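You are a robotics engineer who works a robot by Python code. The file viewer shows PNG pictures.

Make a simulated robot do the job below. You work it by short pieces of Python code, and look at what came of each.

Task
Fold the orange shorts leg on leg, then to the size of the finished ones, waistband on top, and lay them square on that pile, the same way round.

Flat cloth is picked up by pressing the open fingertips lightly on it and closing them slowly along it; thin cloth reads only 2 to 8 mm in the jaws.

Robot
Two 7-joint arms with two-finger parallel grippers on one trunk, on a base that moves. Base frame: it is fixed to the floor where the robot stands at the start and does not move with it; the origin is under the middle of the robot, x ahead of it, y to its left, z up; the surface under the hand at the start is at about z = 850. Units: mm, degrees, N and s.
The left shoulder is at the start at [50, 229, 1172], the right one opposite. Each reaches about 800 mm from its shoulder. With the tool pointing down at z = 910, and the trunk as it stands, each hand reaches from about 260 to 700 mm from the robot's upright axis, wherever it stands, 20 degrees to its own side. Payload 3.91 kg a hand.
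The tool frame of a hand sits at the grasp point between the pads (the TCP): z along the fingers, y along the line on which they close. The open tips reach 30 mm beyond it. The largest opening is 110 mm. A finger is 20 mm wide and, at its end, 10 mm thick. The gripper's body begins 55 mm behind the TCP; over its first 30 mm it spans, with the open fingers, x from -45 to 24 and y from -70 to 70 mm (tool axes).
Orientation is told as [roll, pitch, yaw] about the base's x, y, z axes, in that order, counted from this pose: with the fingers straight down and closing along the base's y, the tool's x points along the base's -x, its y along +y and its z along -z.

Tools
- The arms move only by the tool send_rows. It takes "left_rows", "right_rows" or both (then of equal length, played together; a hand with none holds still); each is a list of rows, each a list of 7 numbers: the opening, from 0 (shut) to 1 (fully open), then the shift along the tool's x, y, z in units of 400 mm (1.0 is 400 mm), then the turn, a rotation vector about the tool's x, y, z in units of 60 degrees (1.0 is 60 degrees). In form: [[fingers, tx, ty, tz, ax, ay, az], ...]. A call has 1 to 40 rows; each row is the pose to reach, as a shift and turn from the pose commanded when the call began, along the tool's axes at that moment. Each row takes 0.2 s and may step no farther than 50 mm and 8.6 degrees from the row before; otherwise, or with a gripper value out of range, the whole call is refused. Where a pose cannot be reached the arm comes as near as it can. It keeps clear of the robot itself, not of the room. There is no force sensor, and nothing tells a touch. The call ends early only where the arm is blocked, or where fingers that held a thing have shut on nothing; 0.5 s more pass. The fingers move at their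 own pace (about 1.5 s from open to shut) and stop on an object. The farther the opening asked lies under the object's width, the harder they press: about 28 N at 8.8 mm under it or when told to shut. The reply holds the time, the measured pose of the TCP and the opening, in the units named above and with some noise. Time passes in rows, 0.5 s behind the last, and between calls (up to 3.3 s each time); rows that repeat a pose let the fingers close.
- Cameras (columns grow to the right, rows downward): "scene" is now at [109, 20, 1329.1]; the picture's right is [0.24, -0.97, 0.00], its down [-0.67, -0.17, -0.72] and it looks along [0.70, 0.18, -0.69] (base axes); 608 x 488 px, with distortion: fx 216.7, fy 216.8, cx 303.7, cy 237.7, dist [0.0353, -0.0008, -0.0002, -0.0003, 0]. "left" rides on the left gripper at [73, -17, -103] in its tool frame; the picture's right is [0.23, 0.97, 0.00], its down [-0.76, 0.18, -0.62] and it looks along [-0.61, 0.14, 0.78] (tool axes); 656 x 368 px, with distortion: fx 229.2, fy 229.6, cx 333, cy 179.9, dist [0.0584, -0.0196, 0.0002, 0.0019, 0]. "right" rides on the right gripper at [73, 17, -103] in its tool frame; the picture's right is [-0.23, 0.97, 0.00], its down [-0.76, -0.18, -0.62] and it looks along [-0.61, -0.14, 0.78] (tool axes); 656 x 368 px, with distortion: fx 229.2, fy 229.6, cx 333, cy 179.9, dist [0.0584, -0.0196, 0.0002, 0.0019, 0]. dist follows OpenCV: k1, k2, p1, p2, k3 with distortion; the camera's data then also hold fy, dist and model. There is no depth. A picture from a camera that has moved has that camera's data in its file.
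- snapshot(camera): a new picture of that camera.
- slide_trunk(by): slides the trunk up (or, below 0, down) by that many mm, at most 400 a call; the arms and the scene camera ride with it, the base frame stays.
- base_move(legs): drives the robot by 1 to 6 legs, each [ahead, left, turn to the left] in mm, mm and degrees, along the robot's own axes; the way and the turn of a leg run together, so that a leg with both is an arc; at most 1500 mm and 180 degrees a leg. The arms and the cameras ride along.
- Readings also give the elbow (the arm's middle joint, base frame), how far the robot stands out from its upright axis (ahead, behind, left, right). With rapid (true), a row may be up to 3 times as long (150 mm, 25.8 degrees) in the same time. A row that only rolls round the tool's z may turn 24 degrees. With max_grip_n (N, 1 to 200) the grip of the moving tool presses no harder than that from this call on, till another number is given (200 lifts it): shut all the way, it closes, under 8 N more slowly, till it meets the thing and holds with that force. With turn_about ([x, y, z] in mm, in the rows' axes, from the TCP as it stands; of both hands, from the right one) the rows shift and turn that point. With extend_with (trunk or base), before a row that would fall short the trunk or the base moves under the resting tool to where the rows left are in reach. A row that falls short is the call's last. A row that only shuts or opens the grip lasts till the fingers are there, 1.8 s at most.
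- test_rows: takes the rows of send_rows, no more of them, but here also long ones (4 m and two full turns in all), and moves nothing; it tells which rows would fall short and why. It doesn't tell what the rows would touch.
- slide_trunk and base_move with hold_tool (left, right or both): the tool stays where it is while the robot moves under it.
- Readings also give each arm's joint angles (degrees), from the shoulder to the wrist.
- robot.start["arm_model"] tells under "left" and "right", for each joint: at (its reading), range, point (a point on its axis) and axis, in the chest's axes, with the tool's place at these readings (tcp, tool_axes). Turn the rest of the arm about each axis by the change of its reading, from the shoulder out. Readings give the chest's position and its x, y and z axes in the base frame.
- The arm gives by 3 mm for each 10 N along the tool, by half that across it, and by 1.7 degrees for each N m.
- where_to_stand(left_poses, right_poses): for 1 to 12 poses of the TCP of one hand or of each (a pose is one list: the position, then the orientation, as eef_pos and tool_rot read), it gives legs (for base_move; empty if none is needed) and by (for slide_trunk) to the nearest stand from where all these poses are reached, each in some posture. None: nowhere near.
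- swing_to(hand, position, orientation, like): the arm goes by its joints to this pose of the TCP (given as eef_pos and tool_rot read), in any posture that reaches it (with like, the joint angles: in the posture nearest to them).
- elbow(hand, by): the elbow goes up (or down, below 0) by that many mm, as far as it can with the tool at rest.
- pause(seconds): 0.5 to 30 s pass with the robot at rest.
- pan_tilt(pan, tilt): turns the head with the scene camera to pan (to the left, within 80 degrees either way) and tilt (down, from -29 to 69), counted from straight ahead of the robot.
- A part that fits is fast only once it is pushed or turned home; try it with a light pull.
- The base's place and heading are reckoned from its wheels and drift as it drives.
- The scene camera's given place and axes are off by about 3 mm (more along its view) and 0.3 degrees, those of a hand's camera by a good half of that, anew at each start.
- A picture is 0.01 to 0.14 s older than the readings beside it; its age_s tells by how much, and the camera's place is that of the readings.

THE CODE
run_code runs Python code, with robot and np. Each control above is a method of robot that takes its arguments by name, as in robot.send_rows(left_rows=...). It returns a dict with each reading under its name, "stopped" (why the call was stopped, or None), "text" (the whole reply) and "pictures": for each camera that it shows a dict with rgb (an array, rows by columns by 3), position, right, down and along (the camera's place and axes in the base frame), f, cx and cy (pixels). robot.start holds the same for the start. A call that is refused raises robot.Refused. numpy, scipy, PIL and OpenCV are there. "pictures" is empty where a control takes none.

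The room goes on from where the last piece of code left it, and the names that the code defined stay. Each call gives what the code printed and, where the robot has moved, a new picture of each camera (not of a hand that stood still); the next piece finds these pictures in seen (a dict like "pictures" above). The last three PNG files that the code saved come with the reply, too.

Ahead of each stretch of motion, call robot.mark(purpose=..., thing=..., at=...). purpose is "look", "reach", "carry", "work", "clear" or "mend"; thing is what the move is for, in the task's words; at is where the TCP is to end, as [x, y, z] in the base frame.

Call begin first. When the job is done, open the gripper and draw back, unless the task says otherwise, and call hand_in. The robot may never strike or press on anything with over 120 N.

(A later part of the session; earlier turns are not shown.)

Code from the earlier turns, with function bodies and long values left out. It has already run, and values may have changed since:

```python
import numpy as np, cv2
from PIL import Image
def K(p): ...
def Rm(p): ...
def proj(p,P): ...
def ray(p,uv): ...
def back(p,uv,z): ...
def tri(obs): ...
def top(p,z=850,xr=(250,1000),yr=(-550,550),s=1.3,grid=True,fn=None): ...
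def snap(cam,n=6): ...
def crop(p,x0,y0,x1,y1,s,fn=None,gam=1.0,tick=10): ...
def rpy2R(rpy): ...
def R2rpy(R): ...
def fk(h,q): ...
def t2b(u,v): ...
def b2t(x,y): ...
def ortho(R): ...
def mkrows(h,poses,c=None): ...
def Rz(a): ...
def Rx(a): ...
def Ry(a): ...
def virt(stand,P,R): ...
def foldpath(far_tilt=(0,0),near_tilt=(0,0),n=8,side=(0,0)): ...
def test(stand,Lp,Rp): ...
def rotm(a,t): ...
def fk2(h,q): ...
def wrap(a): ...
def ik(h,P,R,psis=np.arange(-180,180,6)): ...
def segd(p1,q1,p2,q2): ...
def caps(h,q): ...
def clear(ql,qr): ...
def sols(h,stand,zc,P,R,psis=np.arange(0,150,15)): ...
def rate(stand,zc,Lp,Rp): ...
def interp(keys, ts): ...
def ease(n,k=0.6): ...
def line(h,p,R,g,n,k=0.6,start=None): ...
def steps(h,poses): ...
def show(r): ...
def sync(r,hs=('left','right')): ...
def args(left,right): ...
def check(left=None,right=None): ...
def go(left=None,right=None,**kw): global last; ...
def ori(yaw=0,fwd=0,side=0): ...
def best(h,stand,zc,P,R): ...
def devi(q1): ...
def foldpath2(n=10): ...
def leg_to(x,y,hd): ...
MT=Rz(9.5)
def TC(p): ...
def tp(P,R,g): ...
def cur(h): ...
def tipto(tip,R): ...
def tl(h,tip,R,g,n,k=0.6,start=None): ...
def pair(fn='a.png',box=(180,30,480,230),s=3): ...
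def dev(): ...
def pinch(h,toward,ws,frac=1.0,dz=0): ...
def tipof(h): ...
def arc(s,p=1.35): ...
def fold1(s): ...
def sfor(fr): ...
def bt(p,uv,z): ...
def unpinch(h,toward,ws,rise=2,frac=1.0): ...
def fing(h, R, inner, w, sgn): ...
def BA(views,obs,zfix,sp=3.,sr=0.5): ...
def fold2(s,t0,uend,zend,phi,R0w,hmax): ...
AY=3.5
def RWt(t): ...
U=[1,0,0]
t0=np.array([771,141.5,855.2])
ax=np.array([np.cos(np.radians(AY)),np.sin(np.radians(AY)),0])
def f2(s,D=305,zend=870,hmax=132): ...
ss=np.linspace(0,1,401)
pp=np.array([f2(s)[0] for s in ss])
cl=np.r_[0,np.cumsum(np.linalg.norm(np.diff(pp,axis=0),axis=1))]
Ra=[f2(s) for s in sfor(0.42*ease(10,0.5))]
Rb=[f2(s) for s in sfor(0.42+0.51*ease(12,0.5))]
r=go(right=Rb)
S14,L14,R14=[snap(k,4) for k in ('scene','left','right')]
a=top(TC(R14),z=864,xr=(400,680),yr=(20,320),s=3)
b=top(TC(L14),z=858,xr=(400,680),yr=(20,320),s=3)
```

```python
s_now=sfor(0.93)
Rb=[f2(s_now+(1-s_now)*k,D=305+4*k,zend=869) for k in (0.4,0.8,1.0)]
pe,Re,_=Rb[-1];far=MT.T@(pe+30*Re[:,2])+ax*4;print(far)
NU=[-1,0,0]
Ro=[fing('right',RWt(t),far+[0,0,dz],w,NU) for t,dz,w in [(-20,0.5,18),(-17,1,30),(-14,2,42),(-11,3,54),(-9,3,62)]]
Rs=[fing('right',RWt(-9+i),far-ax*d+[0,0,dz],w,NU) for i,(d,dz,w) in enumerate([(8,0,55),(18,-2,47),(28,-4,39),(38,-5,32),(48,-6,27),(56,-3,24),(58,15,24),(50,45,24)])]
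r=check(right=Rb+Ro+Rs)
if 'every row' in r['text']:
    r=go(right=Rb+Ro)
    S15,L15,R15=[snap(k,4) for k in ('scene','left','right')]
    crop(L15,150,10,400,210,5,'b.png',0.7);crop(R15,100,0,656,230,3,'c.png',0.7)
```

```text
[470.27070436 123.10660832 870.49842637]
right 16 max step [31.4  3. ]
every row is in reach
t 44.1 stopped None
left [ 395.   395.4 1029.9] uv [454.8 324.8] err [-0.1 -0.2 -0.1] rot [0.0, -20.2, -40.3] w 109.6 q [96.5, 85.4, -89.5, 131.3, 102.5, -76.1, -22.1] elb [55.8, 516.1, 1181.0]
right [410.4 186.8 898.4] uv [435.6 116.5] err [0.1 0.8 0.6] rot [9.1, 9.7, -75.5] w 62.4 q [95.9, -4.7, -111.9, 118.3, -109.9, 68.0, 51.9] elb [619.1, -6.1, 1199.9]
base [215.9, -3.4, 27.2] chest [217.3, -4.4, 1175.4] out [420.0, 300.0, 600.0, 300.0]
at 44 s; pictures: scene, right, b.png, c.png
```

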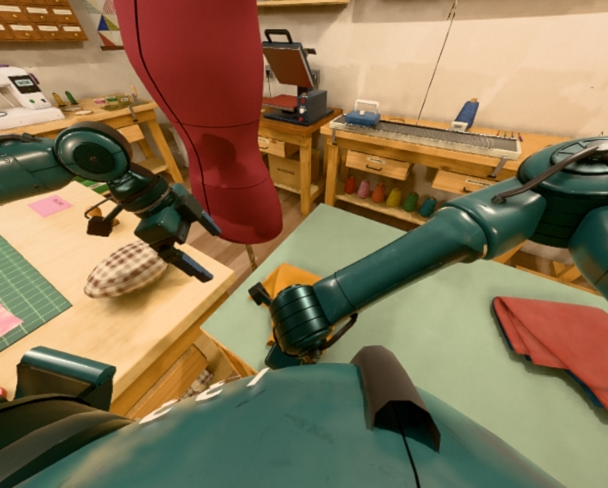

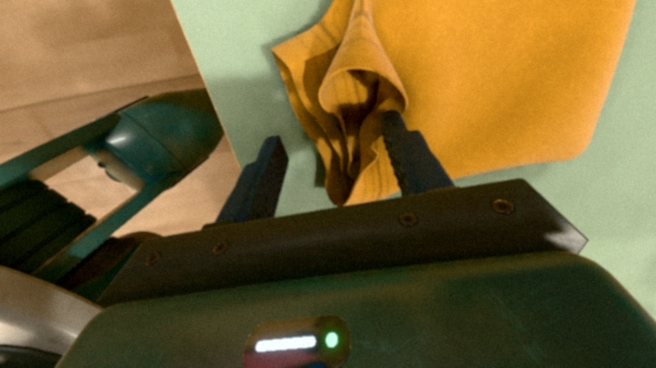

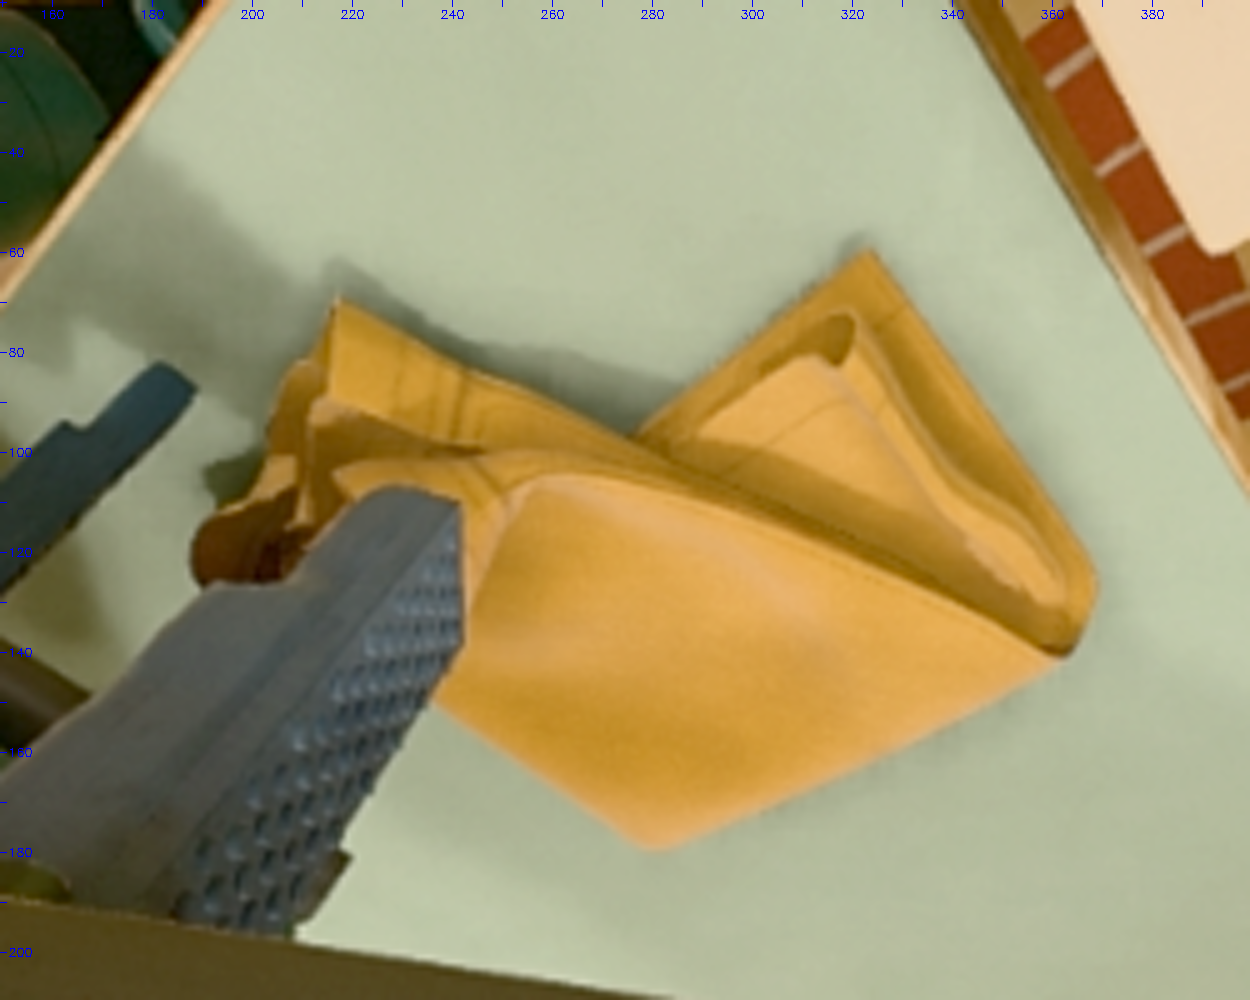

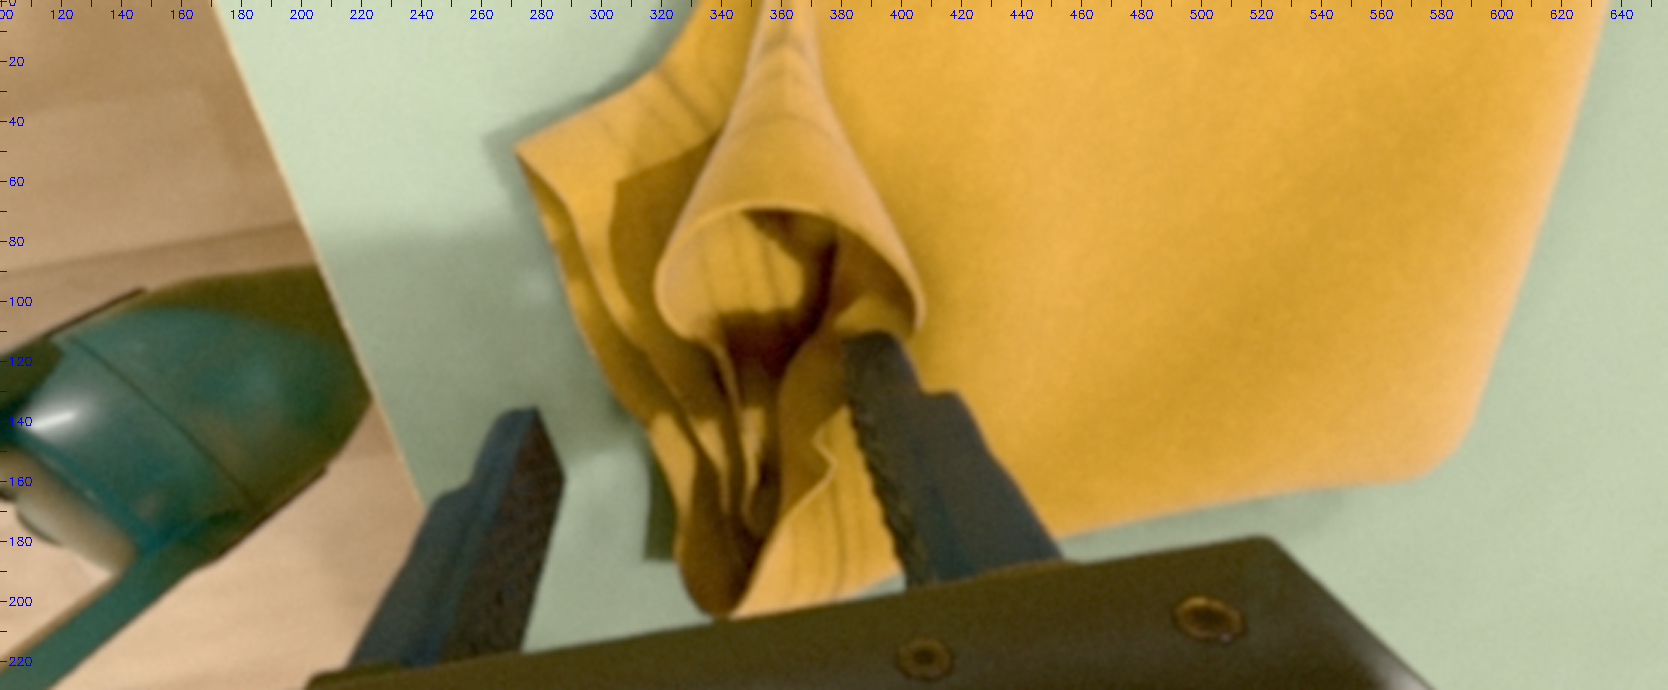

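```python
Rs=[fing('right',RWt(-9+i),far-ax*d+[0,dv,dz],w,NU) for i,(d,dv,dz,w) in enumerate([(7,2,1,58),(16,5,-1,52),(25,8,-3,45),(34,10,-5,38),(43,11,-7,31),(52,12,-8,26),(61,12,-8,24),(68,12,0,24),(68,12,20,24),(60,12,50,24)])]
r=check(right=Rs)
if 'every row' in r['text']:
    robot.mark(purpose='work',thing='smooth the waistband of the orange shorts',at=[float(v) for v in Rs[-1][0]])
    r=go(right=Rs)
    S16,L16,R16=[snap(k,4) for k in ('scene','left','right')]
    crop(L16,150,10,400,210,5,'b.png',0.7);crop(R16,100,0,656,230,3,'c.png',0.7)
```

```text
right 10 max step [31.4  1. ]
every row is in reach
t 46.6 stopped None
left [ 395.   395.3 1029.9] uv [454.8 324.7] err [-0.1 -0.3 -0.1] rot [0.0, -20.2, -40.4] w 109.6 q [96.1, 85.5, -89.9, 131.4, 102.0, -75.5, -22.2] elb [55.9, 516.1, 1183.9]
right [372.7 189.3 950.2] uv [398.8 125.2] err [ 0.2 -0.3  0.2] rot [0.1, 10.1, -77.2] w 23.2 q [96.8, -4.0, -102.1, 118.9, -98.0, 69.1, 49.0] elb [620.0, -7.9, 1210.9]
base [215.9, -3.4, 27.2] chest [217.2, -4.7, 1179.1] out [420.0, 300.0, 600.0, 300.0]
at 47 s; pictures: scene, right, b.png, c.png
```

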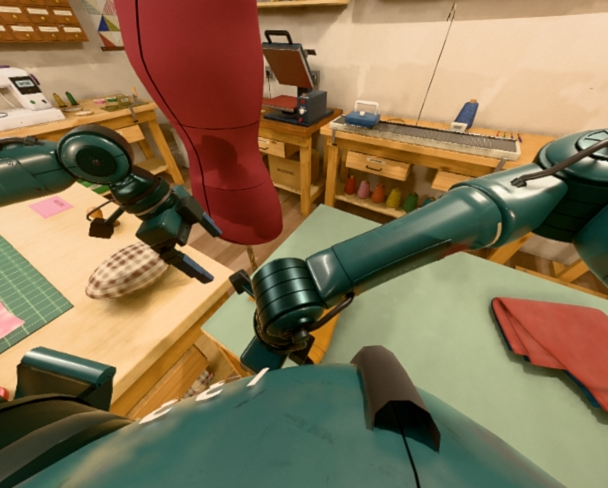

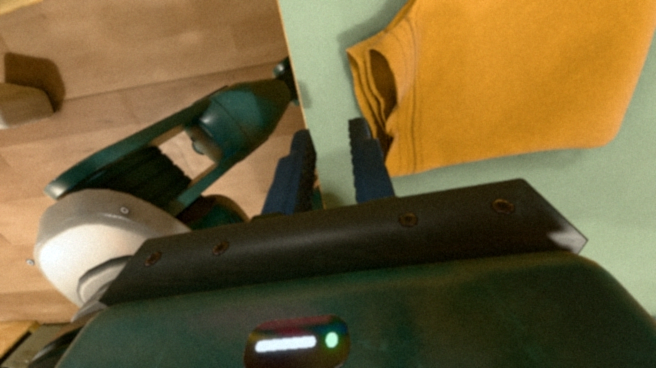

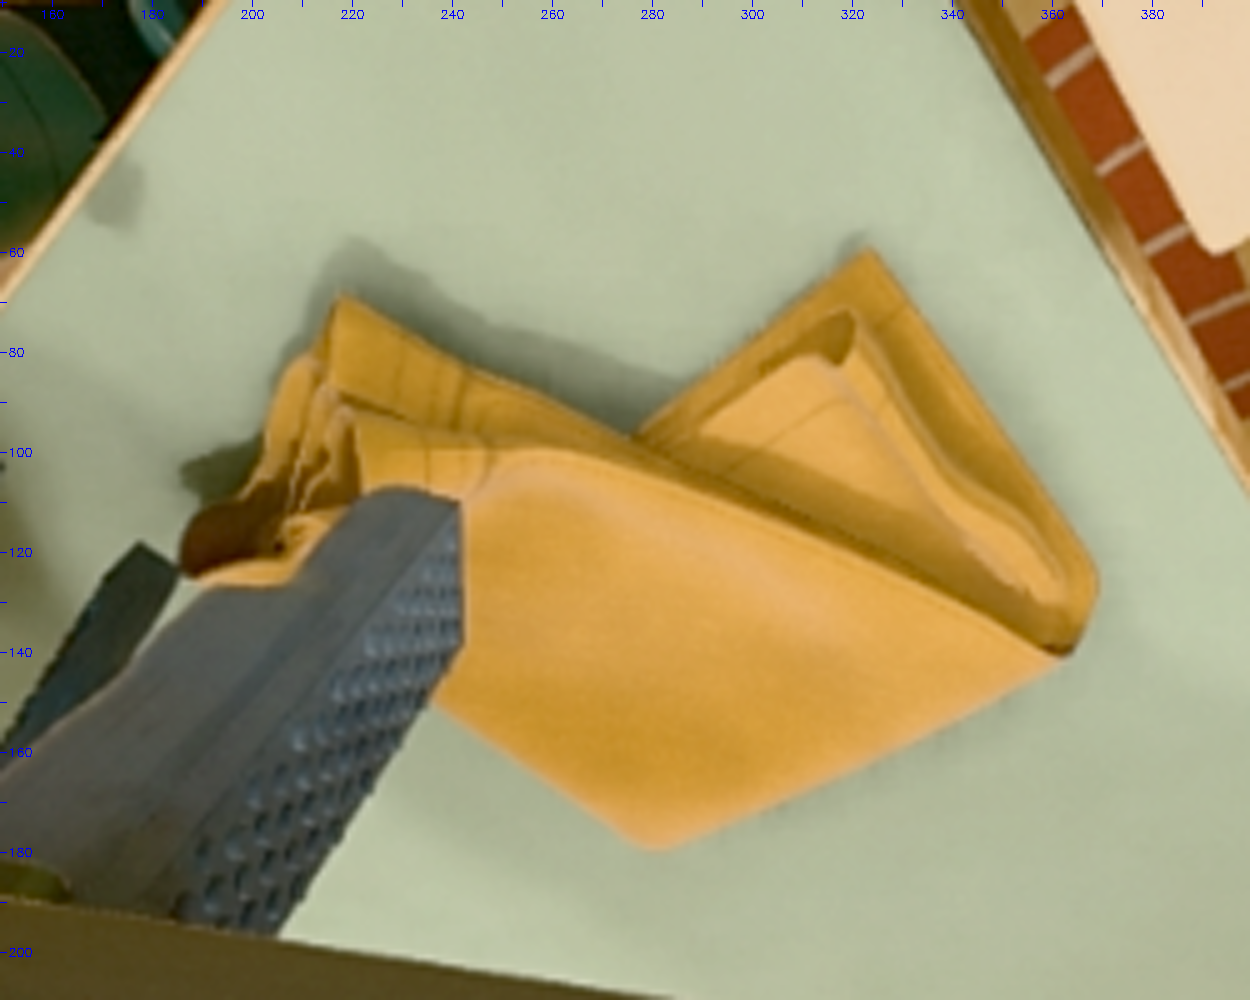

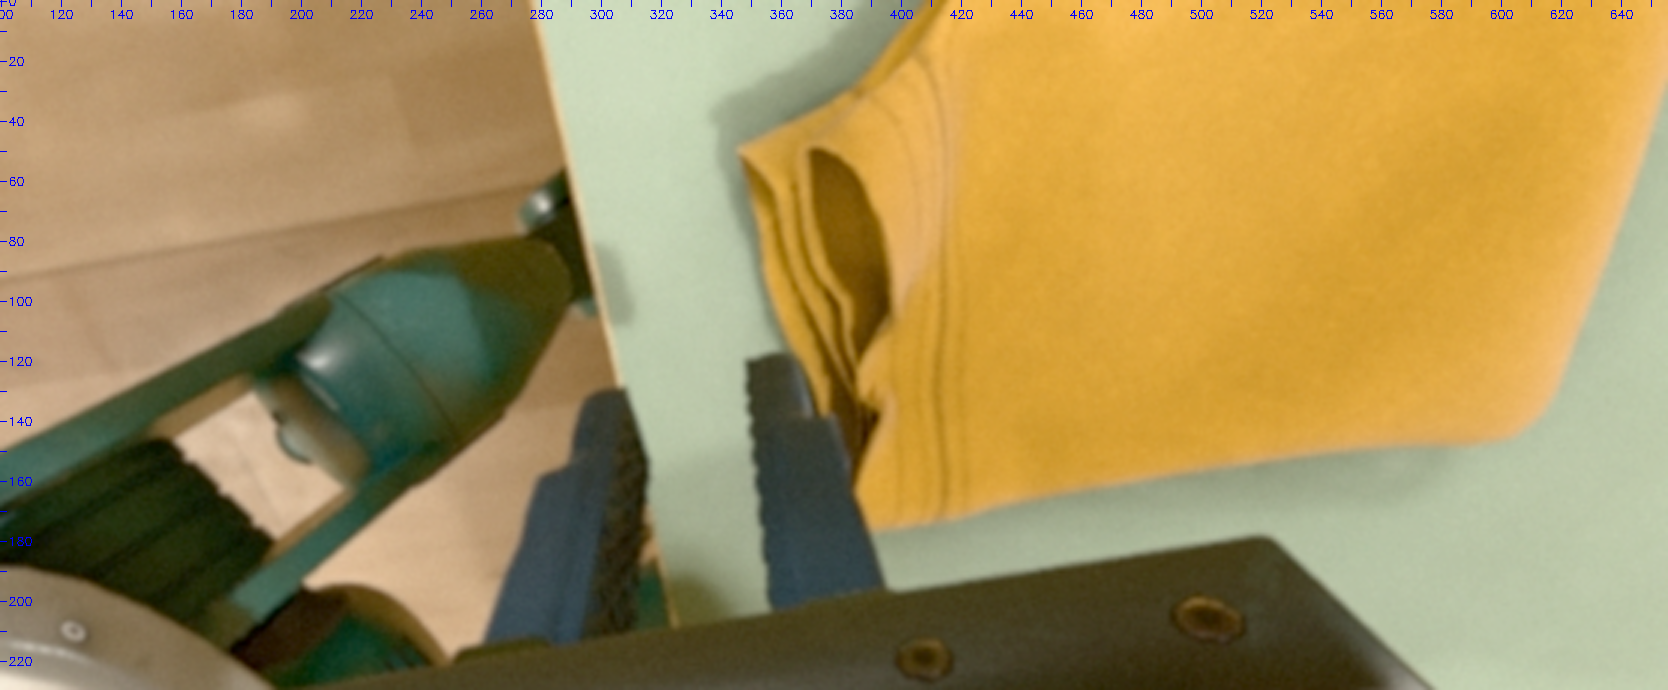

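```python
for n,o in {'inner corner':[(R16,(346,49)),(L16,(217.5,68.5))],'top corner':[(R16,(369,49)),(L16,(220.5,93))],'spine corner':[(R16,(386,176)),(L16,(186,123))],'fold spine':[(R16,(610,142)),(L16,(281,179))],'inner RR':[(R16,(346,49)),(R15,(271,49))]}.items():
    X_,e=tri(o);print(n,(MT.T@X_).round(1),np.round(e,1))
a=top(TC(R16),z=868,xr=(390,670),yr=(20,320),s=3);b=top(TC(L16),z=862,xr=(390,670),yr=(20,320),s=3)
Image.fromarray(np.hstack([a,b])).save('a.png')
```

```text
inner corner [412.4 181.2 870.1] [3. 3.]
top corner [426.2 178.5 895. ] [3.3 3.3]
spine corner [430.6  80.6 885.2] [5.9 5.9]
fold spine [588.8  90.6 892.5] [3.2 3.2]
inner RR [415.2 180.9 858.3] [0.9 0.9]
at 47 s; pictures: a.png
```

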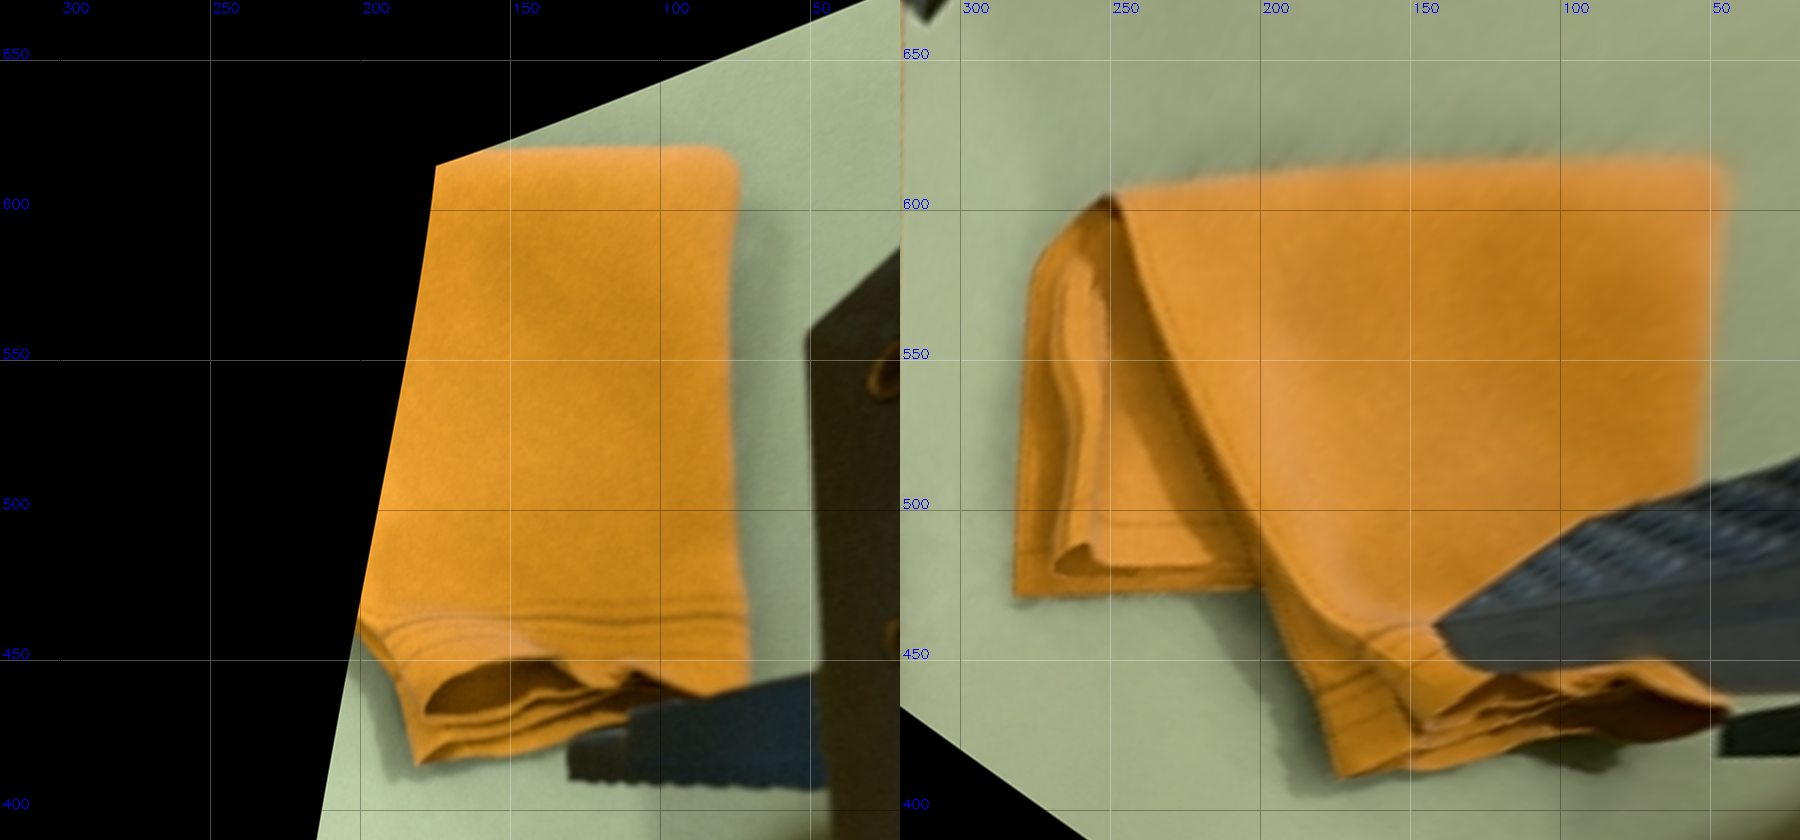

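```python
def RF(t,yaw=AY): return Rz(yaw)@Ry(t)@ori(-90)
goal=fing('right',RF(8),[570,160,908],56,U)
n=9;Rp=line('right',*goal,n,0.6)
Rp=[(p+[0,0,18*np.sin(np.pi*e)],R_,g) for (p,R_,g),e in zip(Rp,ease(n,0.6))]
r=check(right=Rp)
if 'every row' in r['text']:
    robot.mark(purpose='reach',thing='fold edge of the orange shorts',at=[float(v) for v in Rp[-1][0]])
    r=go(right=Rp)
    S17,L17,R17=[snap(k,4) for k in ('scene','left','right')]
    crop(S17,220,220,420,390,6,'b.png',0.8);crop(R17,0,0,556,230,3,'c.png',0.7)
    top(TC(R17),z=864,xr=(390,670),yr=(20,320),s=3,fn='a.png')
```

```text
right 9 max step [30.8  1.9]
every row is in reach
t 49.0 stopped None
left [ 395.   395.3 1029.9] uv [454.8 324.7] err [-0.1 -0.3 -0.1] rot [0.0, -20.2, -40.4] w 109.6 q [96.1, 85.5, -89.9, 131.4, 102.0, -75.5, -22.2] elb [55.9, 516.1, 1183.9]
right [567.1 259.2 934.5] uv [602.1 162. ] err [0.2 0.1 0.7] rot [-7.9, -0.1, -76.8] w 56.7 q [90.1, 0.3, -100.8, 75.3, -79.2, 80.0, -2.6] elb [633.8, -27.1, 1175.9]
base [215.9, -3.4, 27.2] chest [217.1, -4.7, 1179.1] out [500.0, 300.0, 600.0, 300.0]
at 49 s; pictures: scene, right, b.png, c.png, a.png
```

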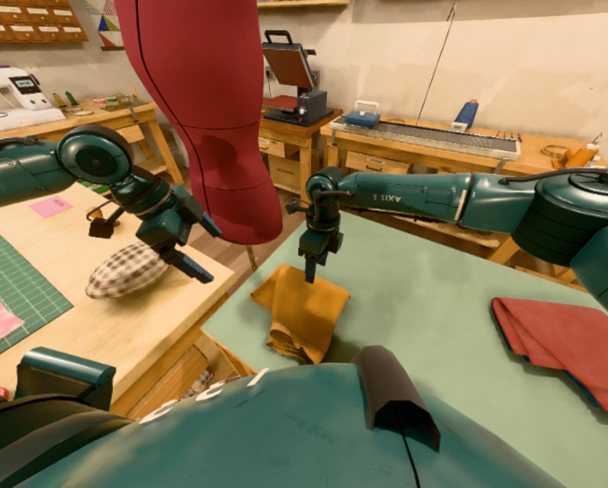

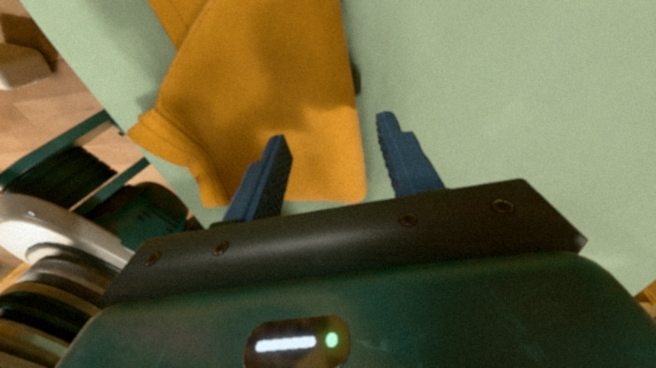

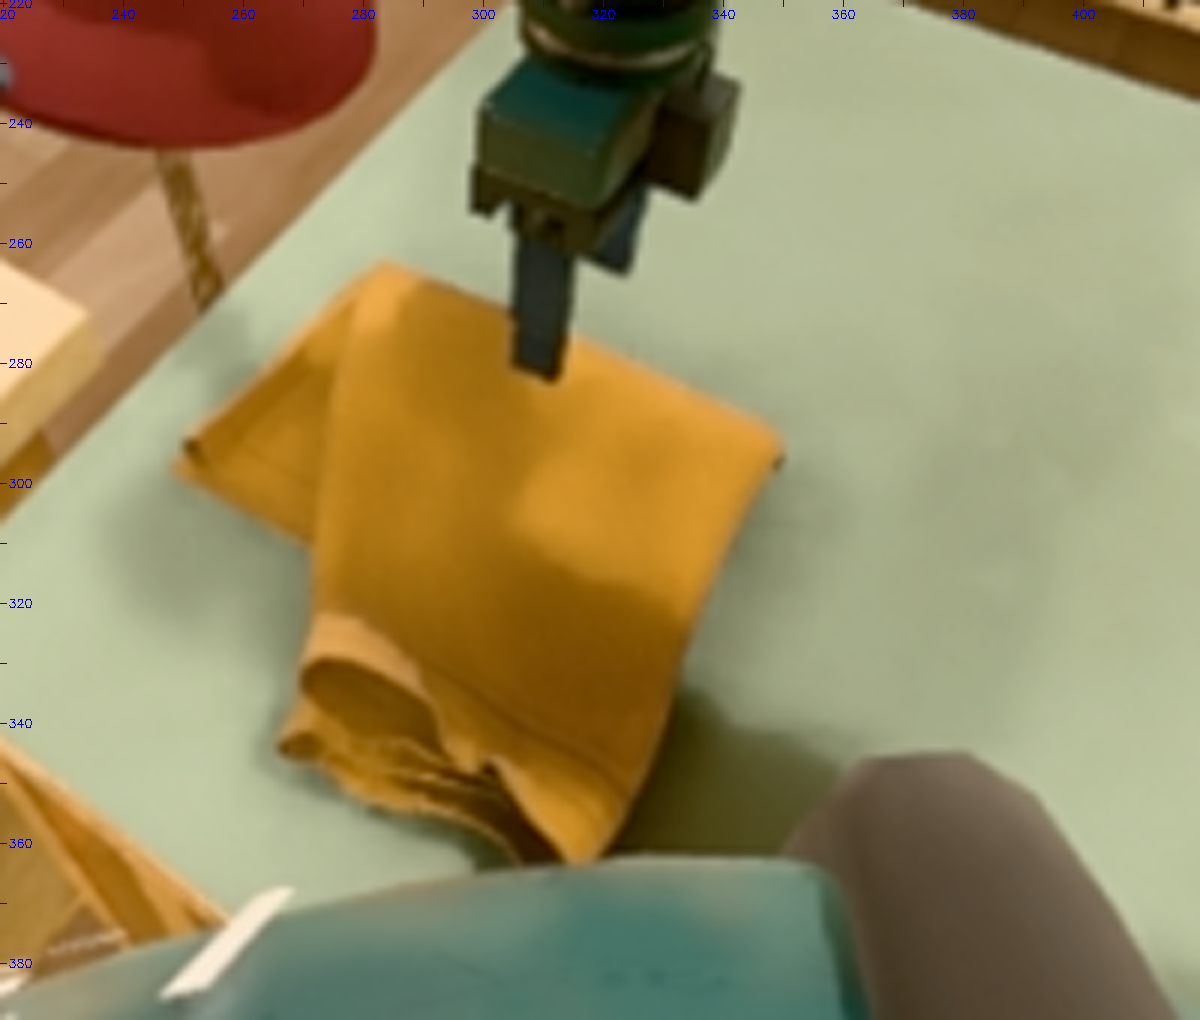

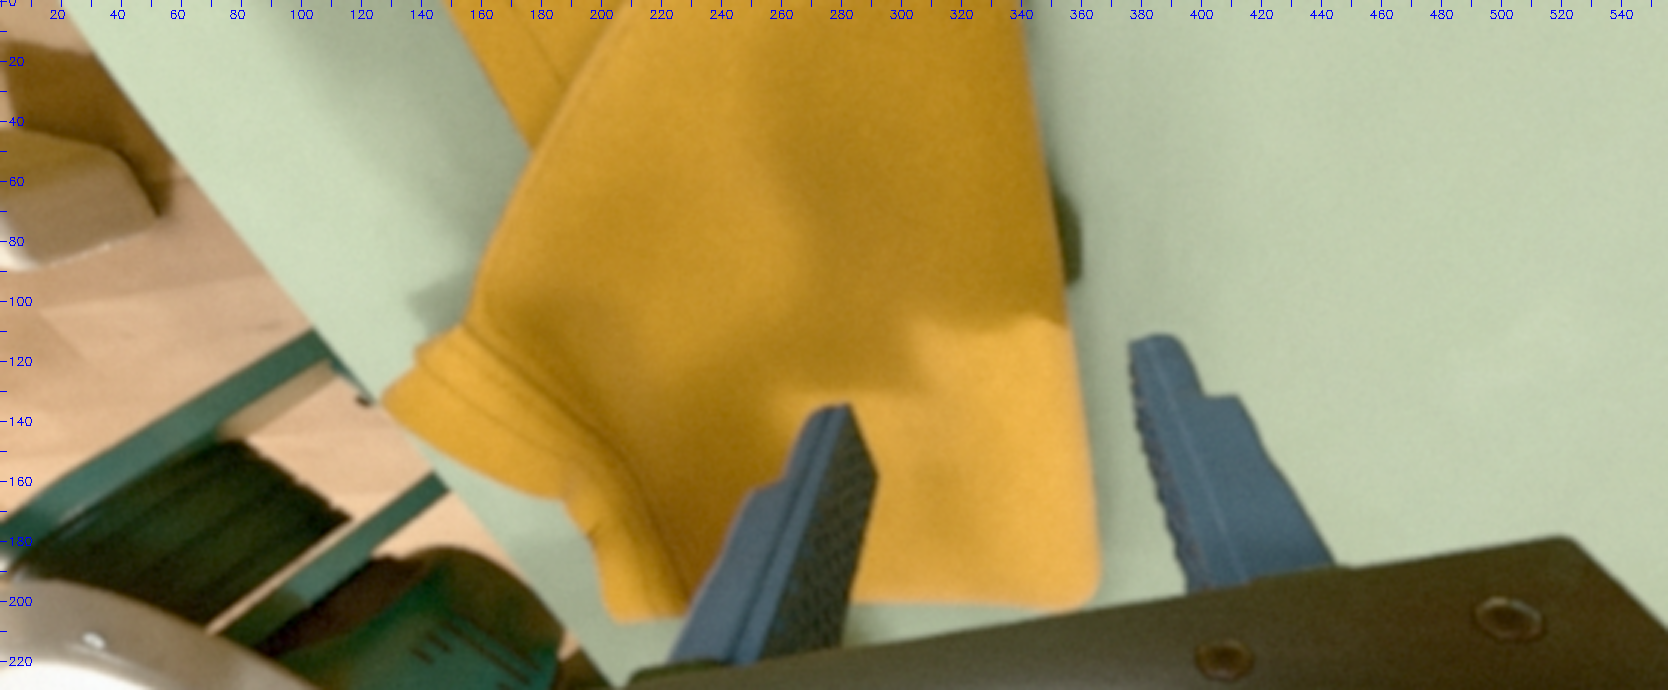

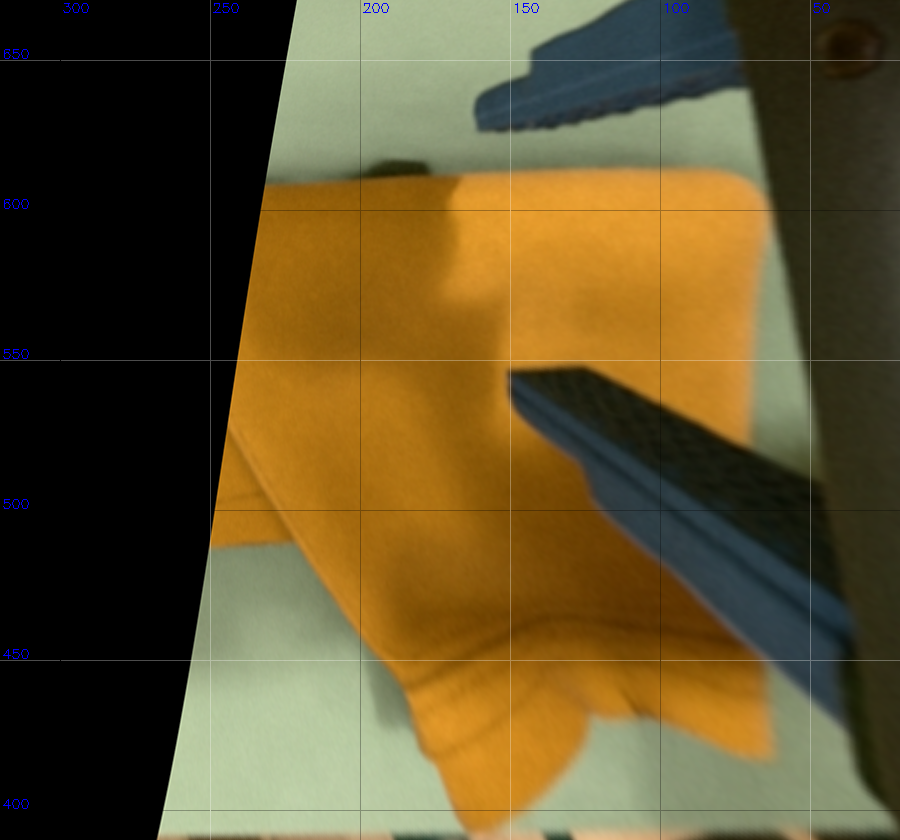

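```python
YB=2.0
goal=fing('right',RF(8,YB),[570,161,860],51,U)
Rp=line('right',*goal,6,0.9)
robot.mark(purpose='reach',thing='fold edge of the orange shorts',at=[float(v) for v in Rp[-1][0]])
r=go(right=Rp);o=dev();crop(o['right'],180,0,480,230,4,'a.png',0.6);crop(o['left'],230,60,430,220,6,'b.png',0.7)
```

```text
t 50.7 stopped None
left [ 395.   395.3 1029.9] uv [454.8 324.7] err [-0.1 -0.3 -0.1] rot [0.0, -20.2, -40.4] w 109.6 q [96.1, 85.5, -89.9, 131.4, 102.0, -75.5, -22.2] elb [55.9, 516.1, 1183.9]
right [564.9 259.3 887.2] uv [599.9 162.5] err [0.5 0.6 1. ] rot [-8.1, -0.1, -78.3] w 50.5 q [85.4, -0.6, -103.7, 73.2, -82.2, 75.9, -2.0] elb [630.1, -24.0, 1150.0]
base [215.9, -3.4, 27.2] chest [217.1, -4.7, 1179.1] out [500.0, 300.0, 600.0, 300.0]
left dev [-0.  -0.9 -0.2]
right dev [1.  0.9 1. ]
at 51 s; pictures: scene, right, a.png, b.png
```

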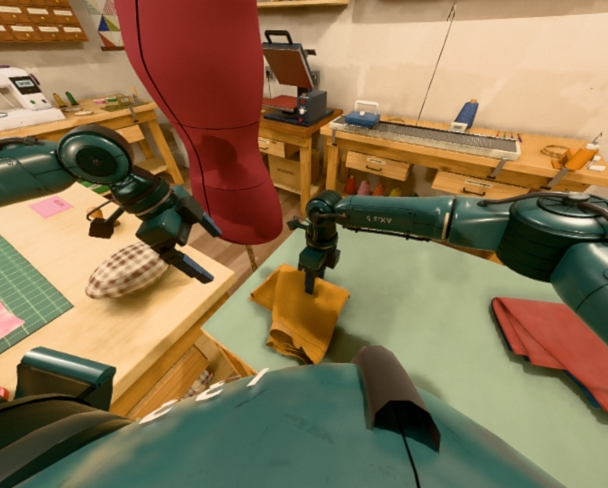

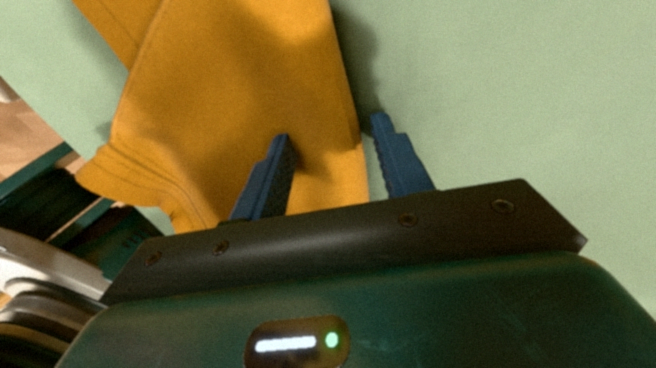

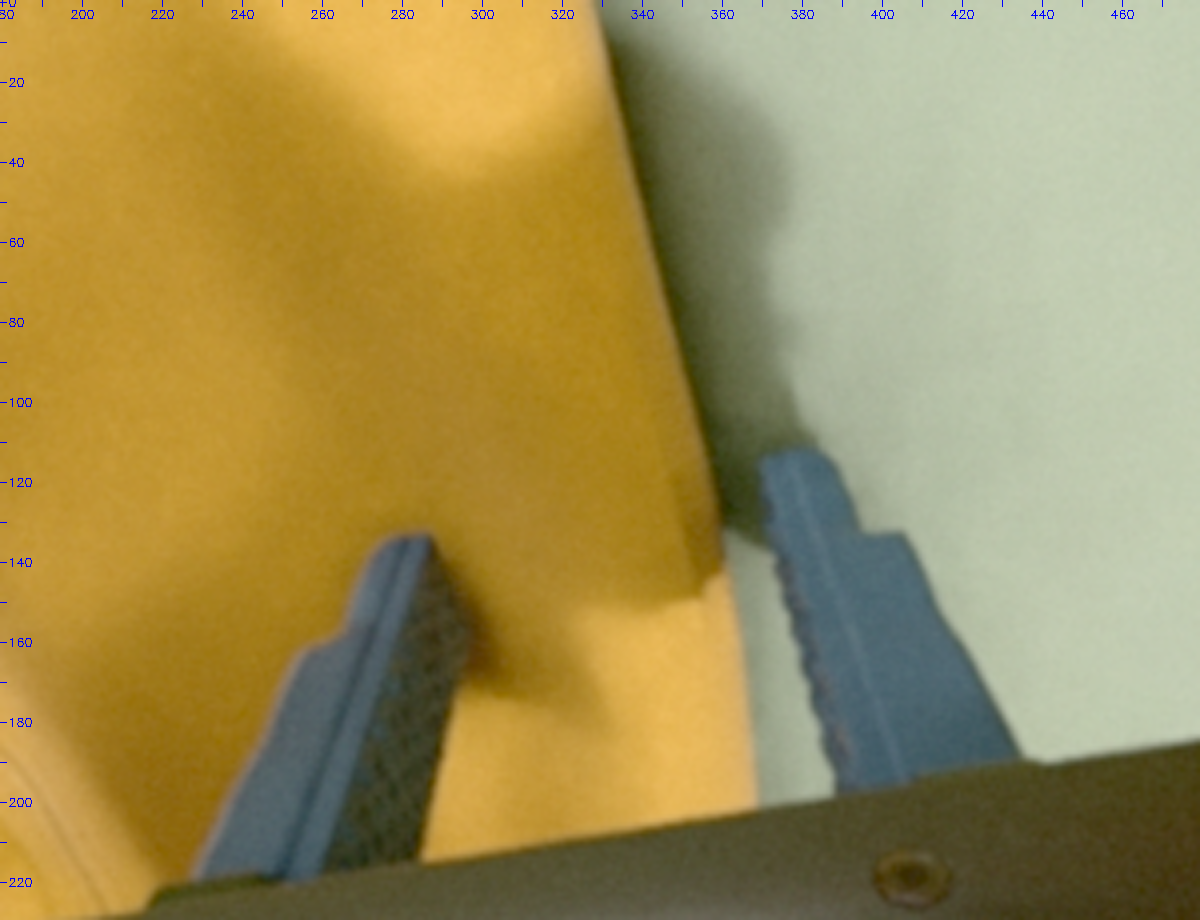

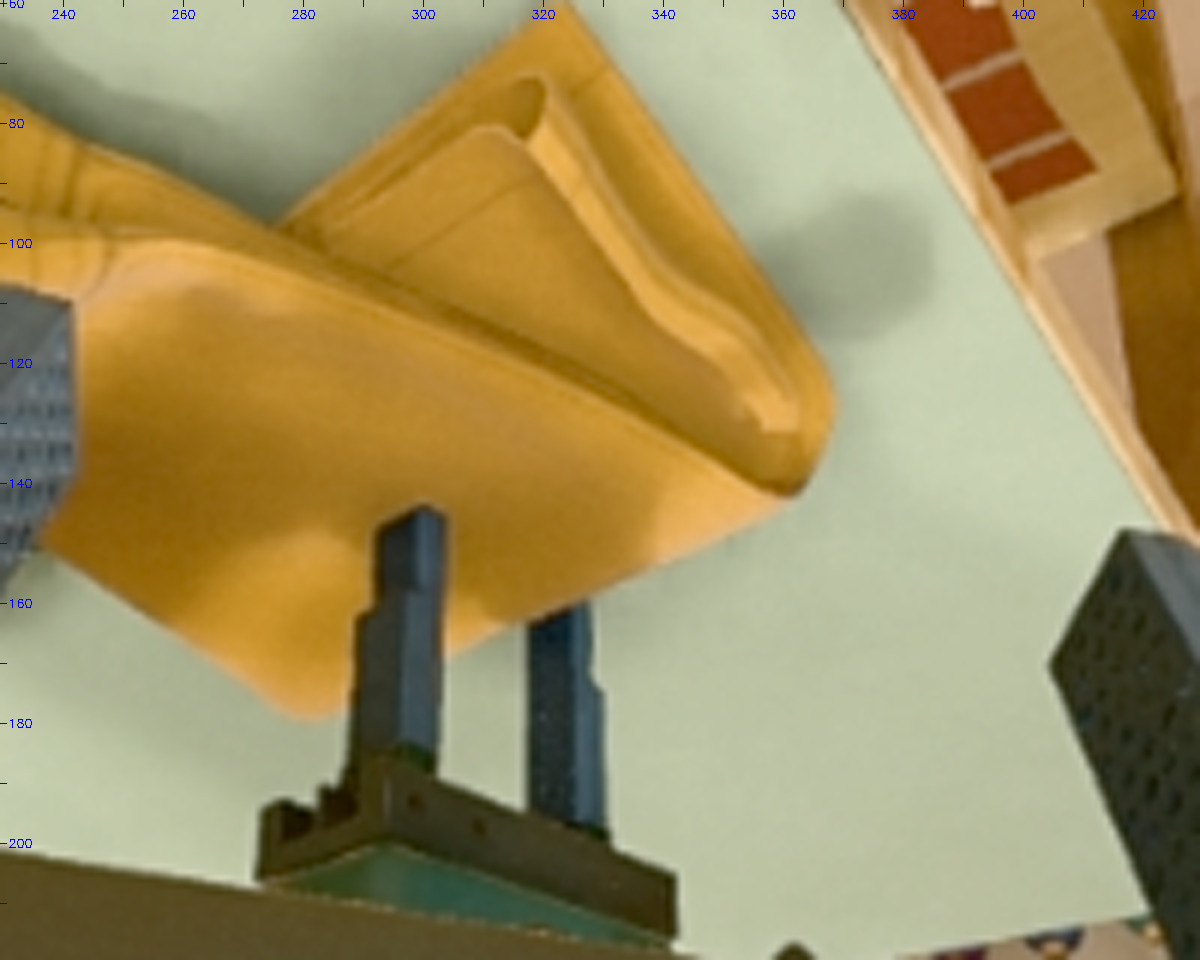

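```python
ws=[47,42,37,32,27,22,17,0,0,0]
def tw(w): return np.degrees(np.arcsin(7.5/(max(w,14)+8)))
Rc=[fing('right',RF(tw(w),YB),[570,161,858.6],max(w,14),U) for w in ws]
Rc=[(p,R_,w/110) for (p,R_,_),w in zip(Rc,ws)]
r=check(right=Rc)
if 'every row' in r['text']:
    robot.mark(purpose='work',thing='pinch the fold edge of the orange shorts',at=[float(v) for v in Rc[-1][0]])
    r=go(right=Rc,max_grip_n=16);o=dev();crop(o['right'],180,0,480,230,4,'a.png',0.6);crop(o['left'],230,60,430,220,6,'b.png',0.7)
    S18=snap('scene',4);crop(S18,220,220,420,390,6,'c.png',0.8)
```

```text
right 10 max step [2.3 3. ]
every row is in reach
t 52.8 stopped None
left [ 394.9  395.2 1029.9] uv [454.7 324.6] err [-0.2 -0.4 -0.1] rot [0.0, -20.2, -40.4] w 109.6 q [96.1, 85.5, -89.9, 131.4, 102.0, -75.5, -22.2] elb [55.9, 516.1, 1183.9]
right [552.4 256.5 886.5] uv [587.2 161.8] err [0.3 0.3 2.1] rot [-19.9, 0.4, -78.3] w 15.9 q [81.4, -0.6, -99.7, 67.1, -74.1, 80.2, -9.5] elb [628.0, -25.1, 1130.0]
base [215.9, -3.4, 27.2] chest [217.0, -4.8, 1179.1] out [530.0, 300.0, 600.0, 300.0]
left dev [-0.2 -0.9 -0.2]
right dev [1.  0.3 3. ]
at 53 s; pictures: scene, right, a.png, b.png, c.png
```

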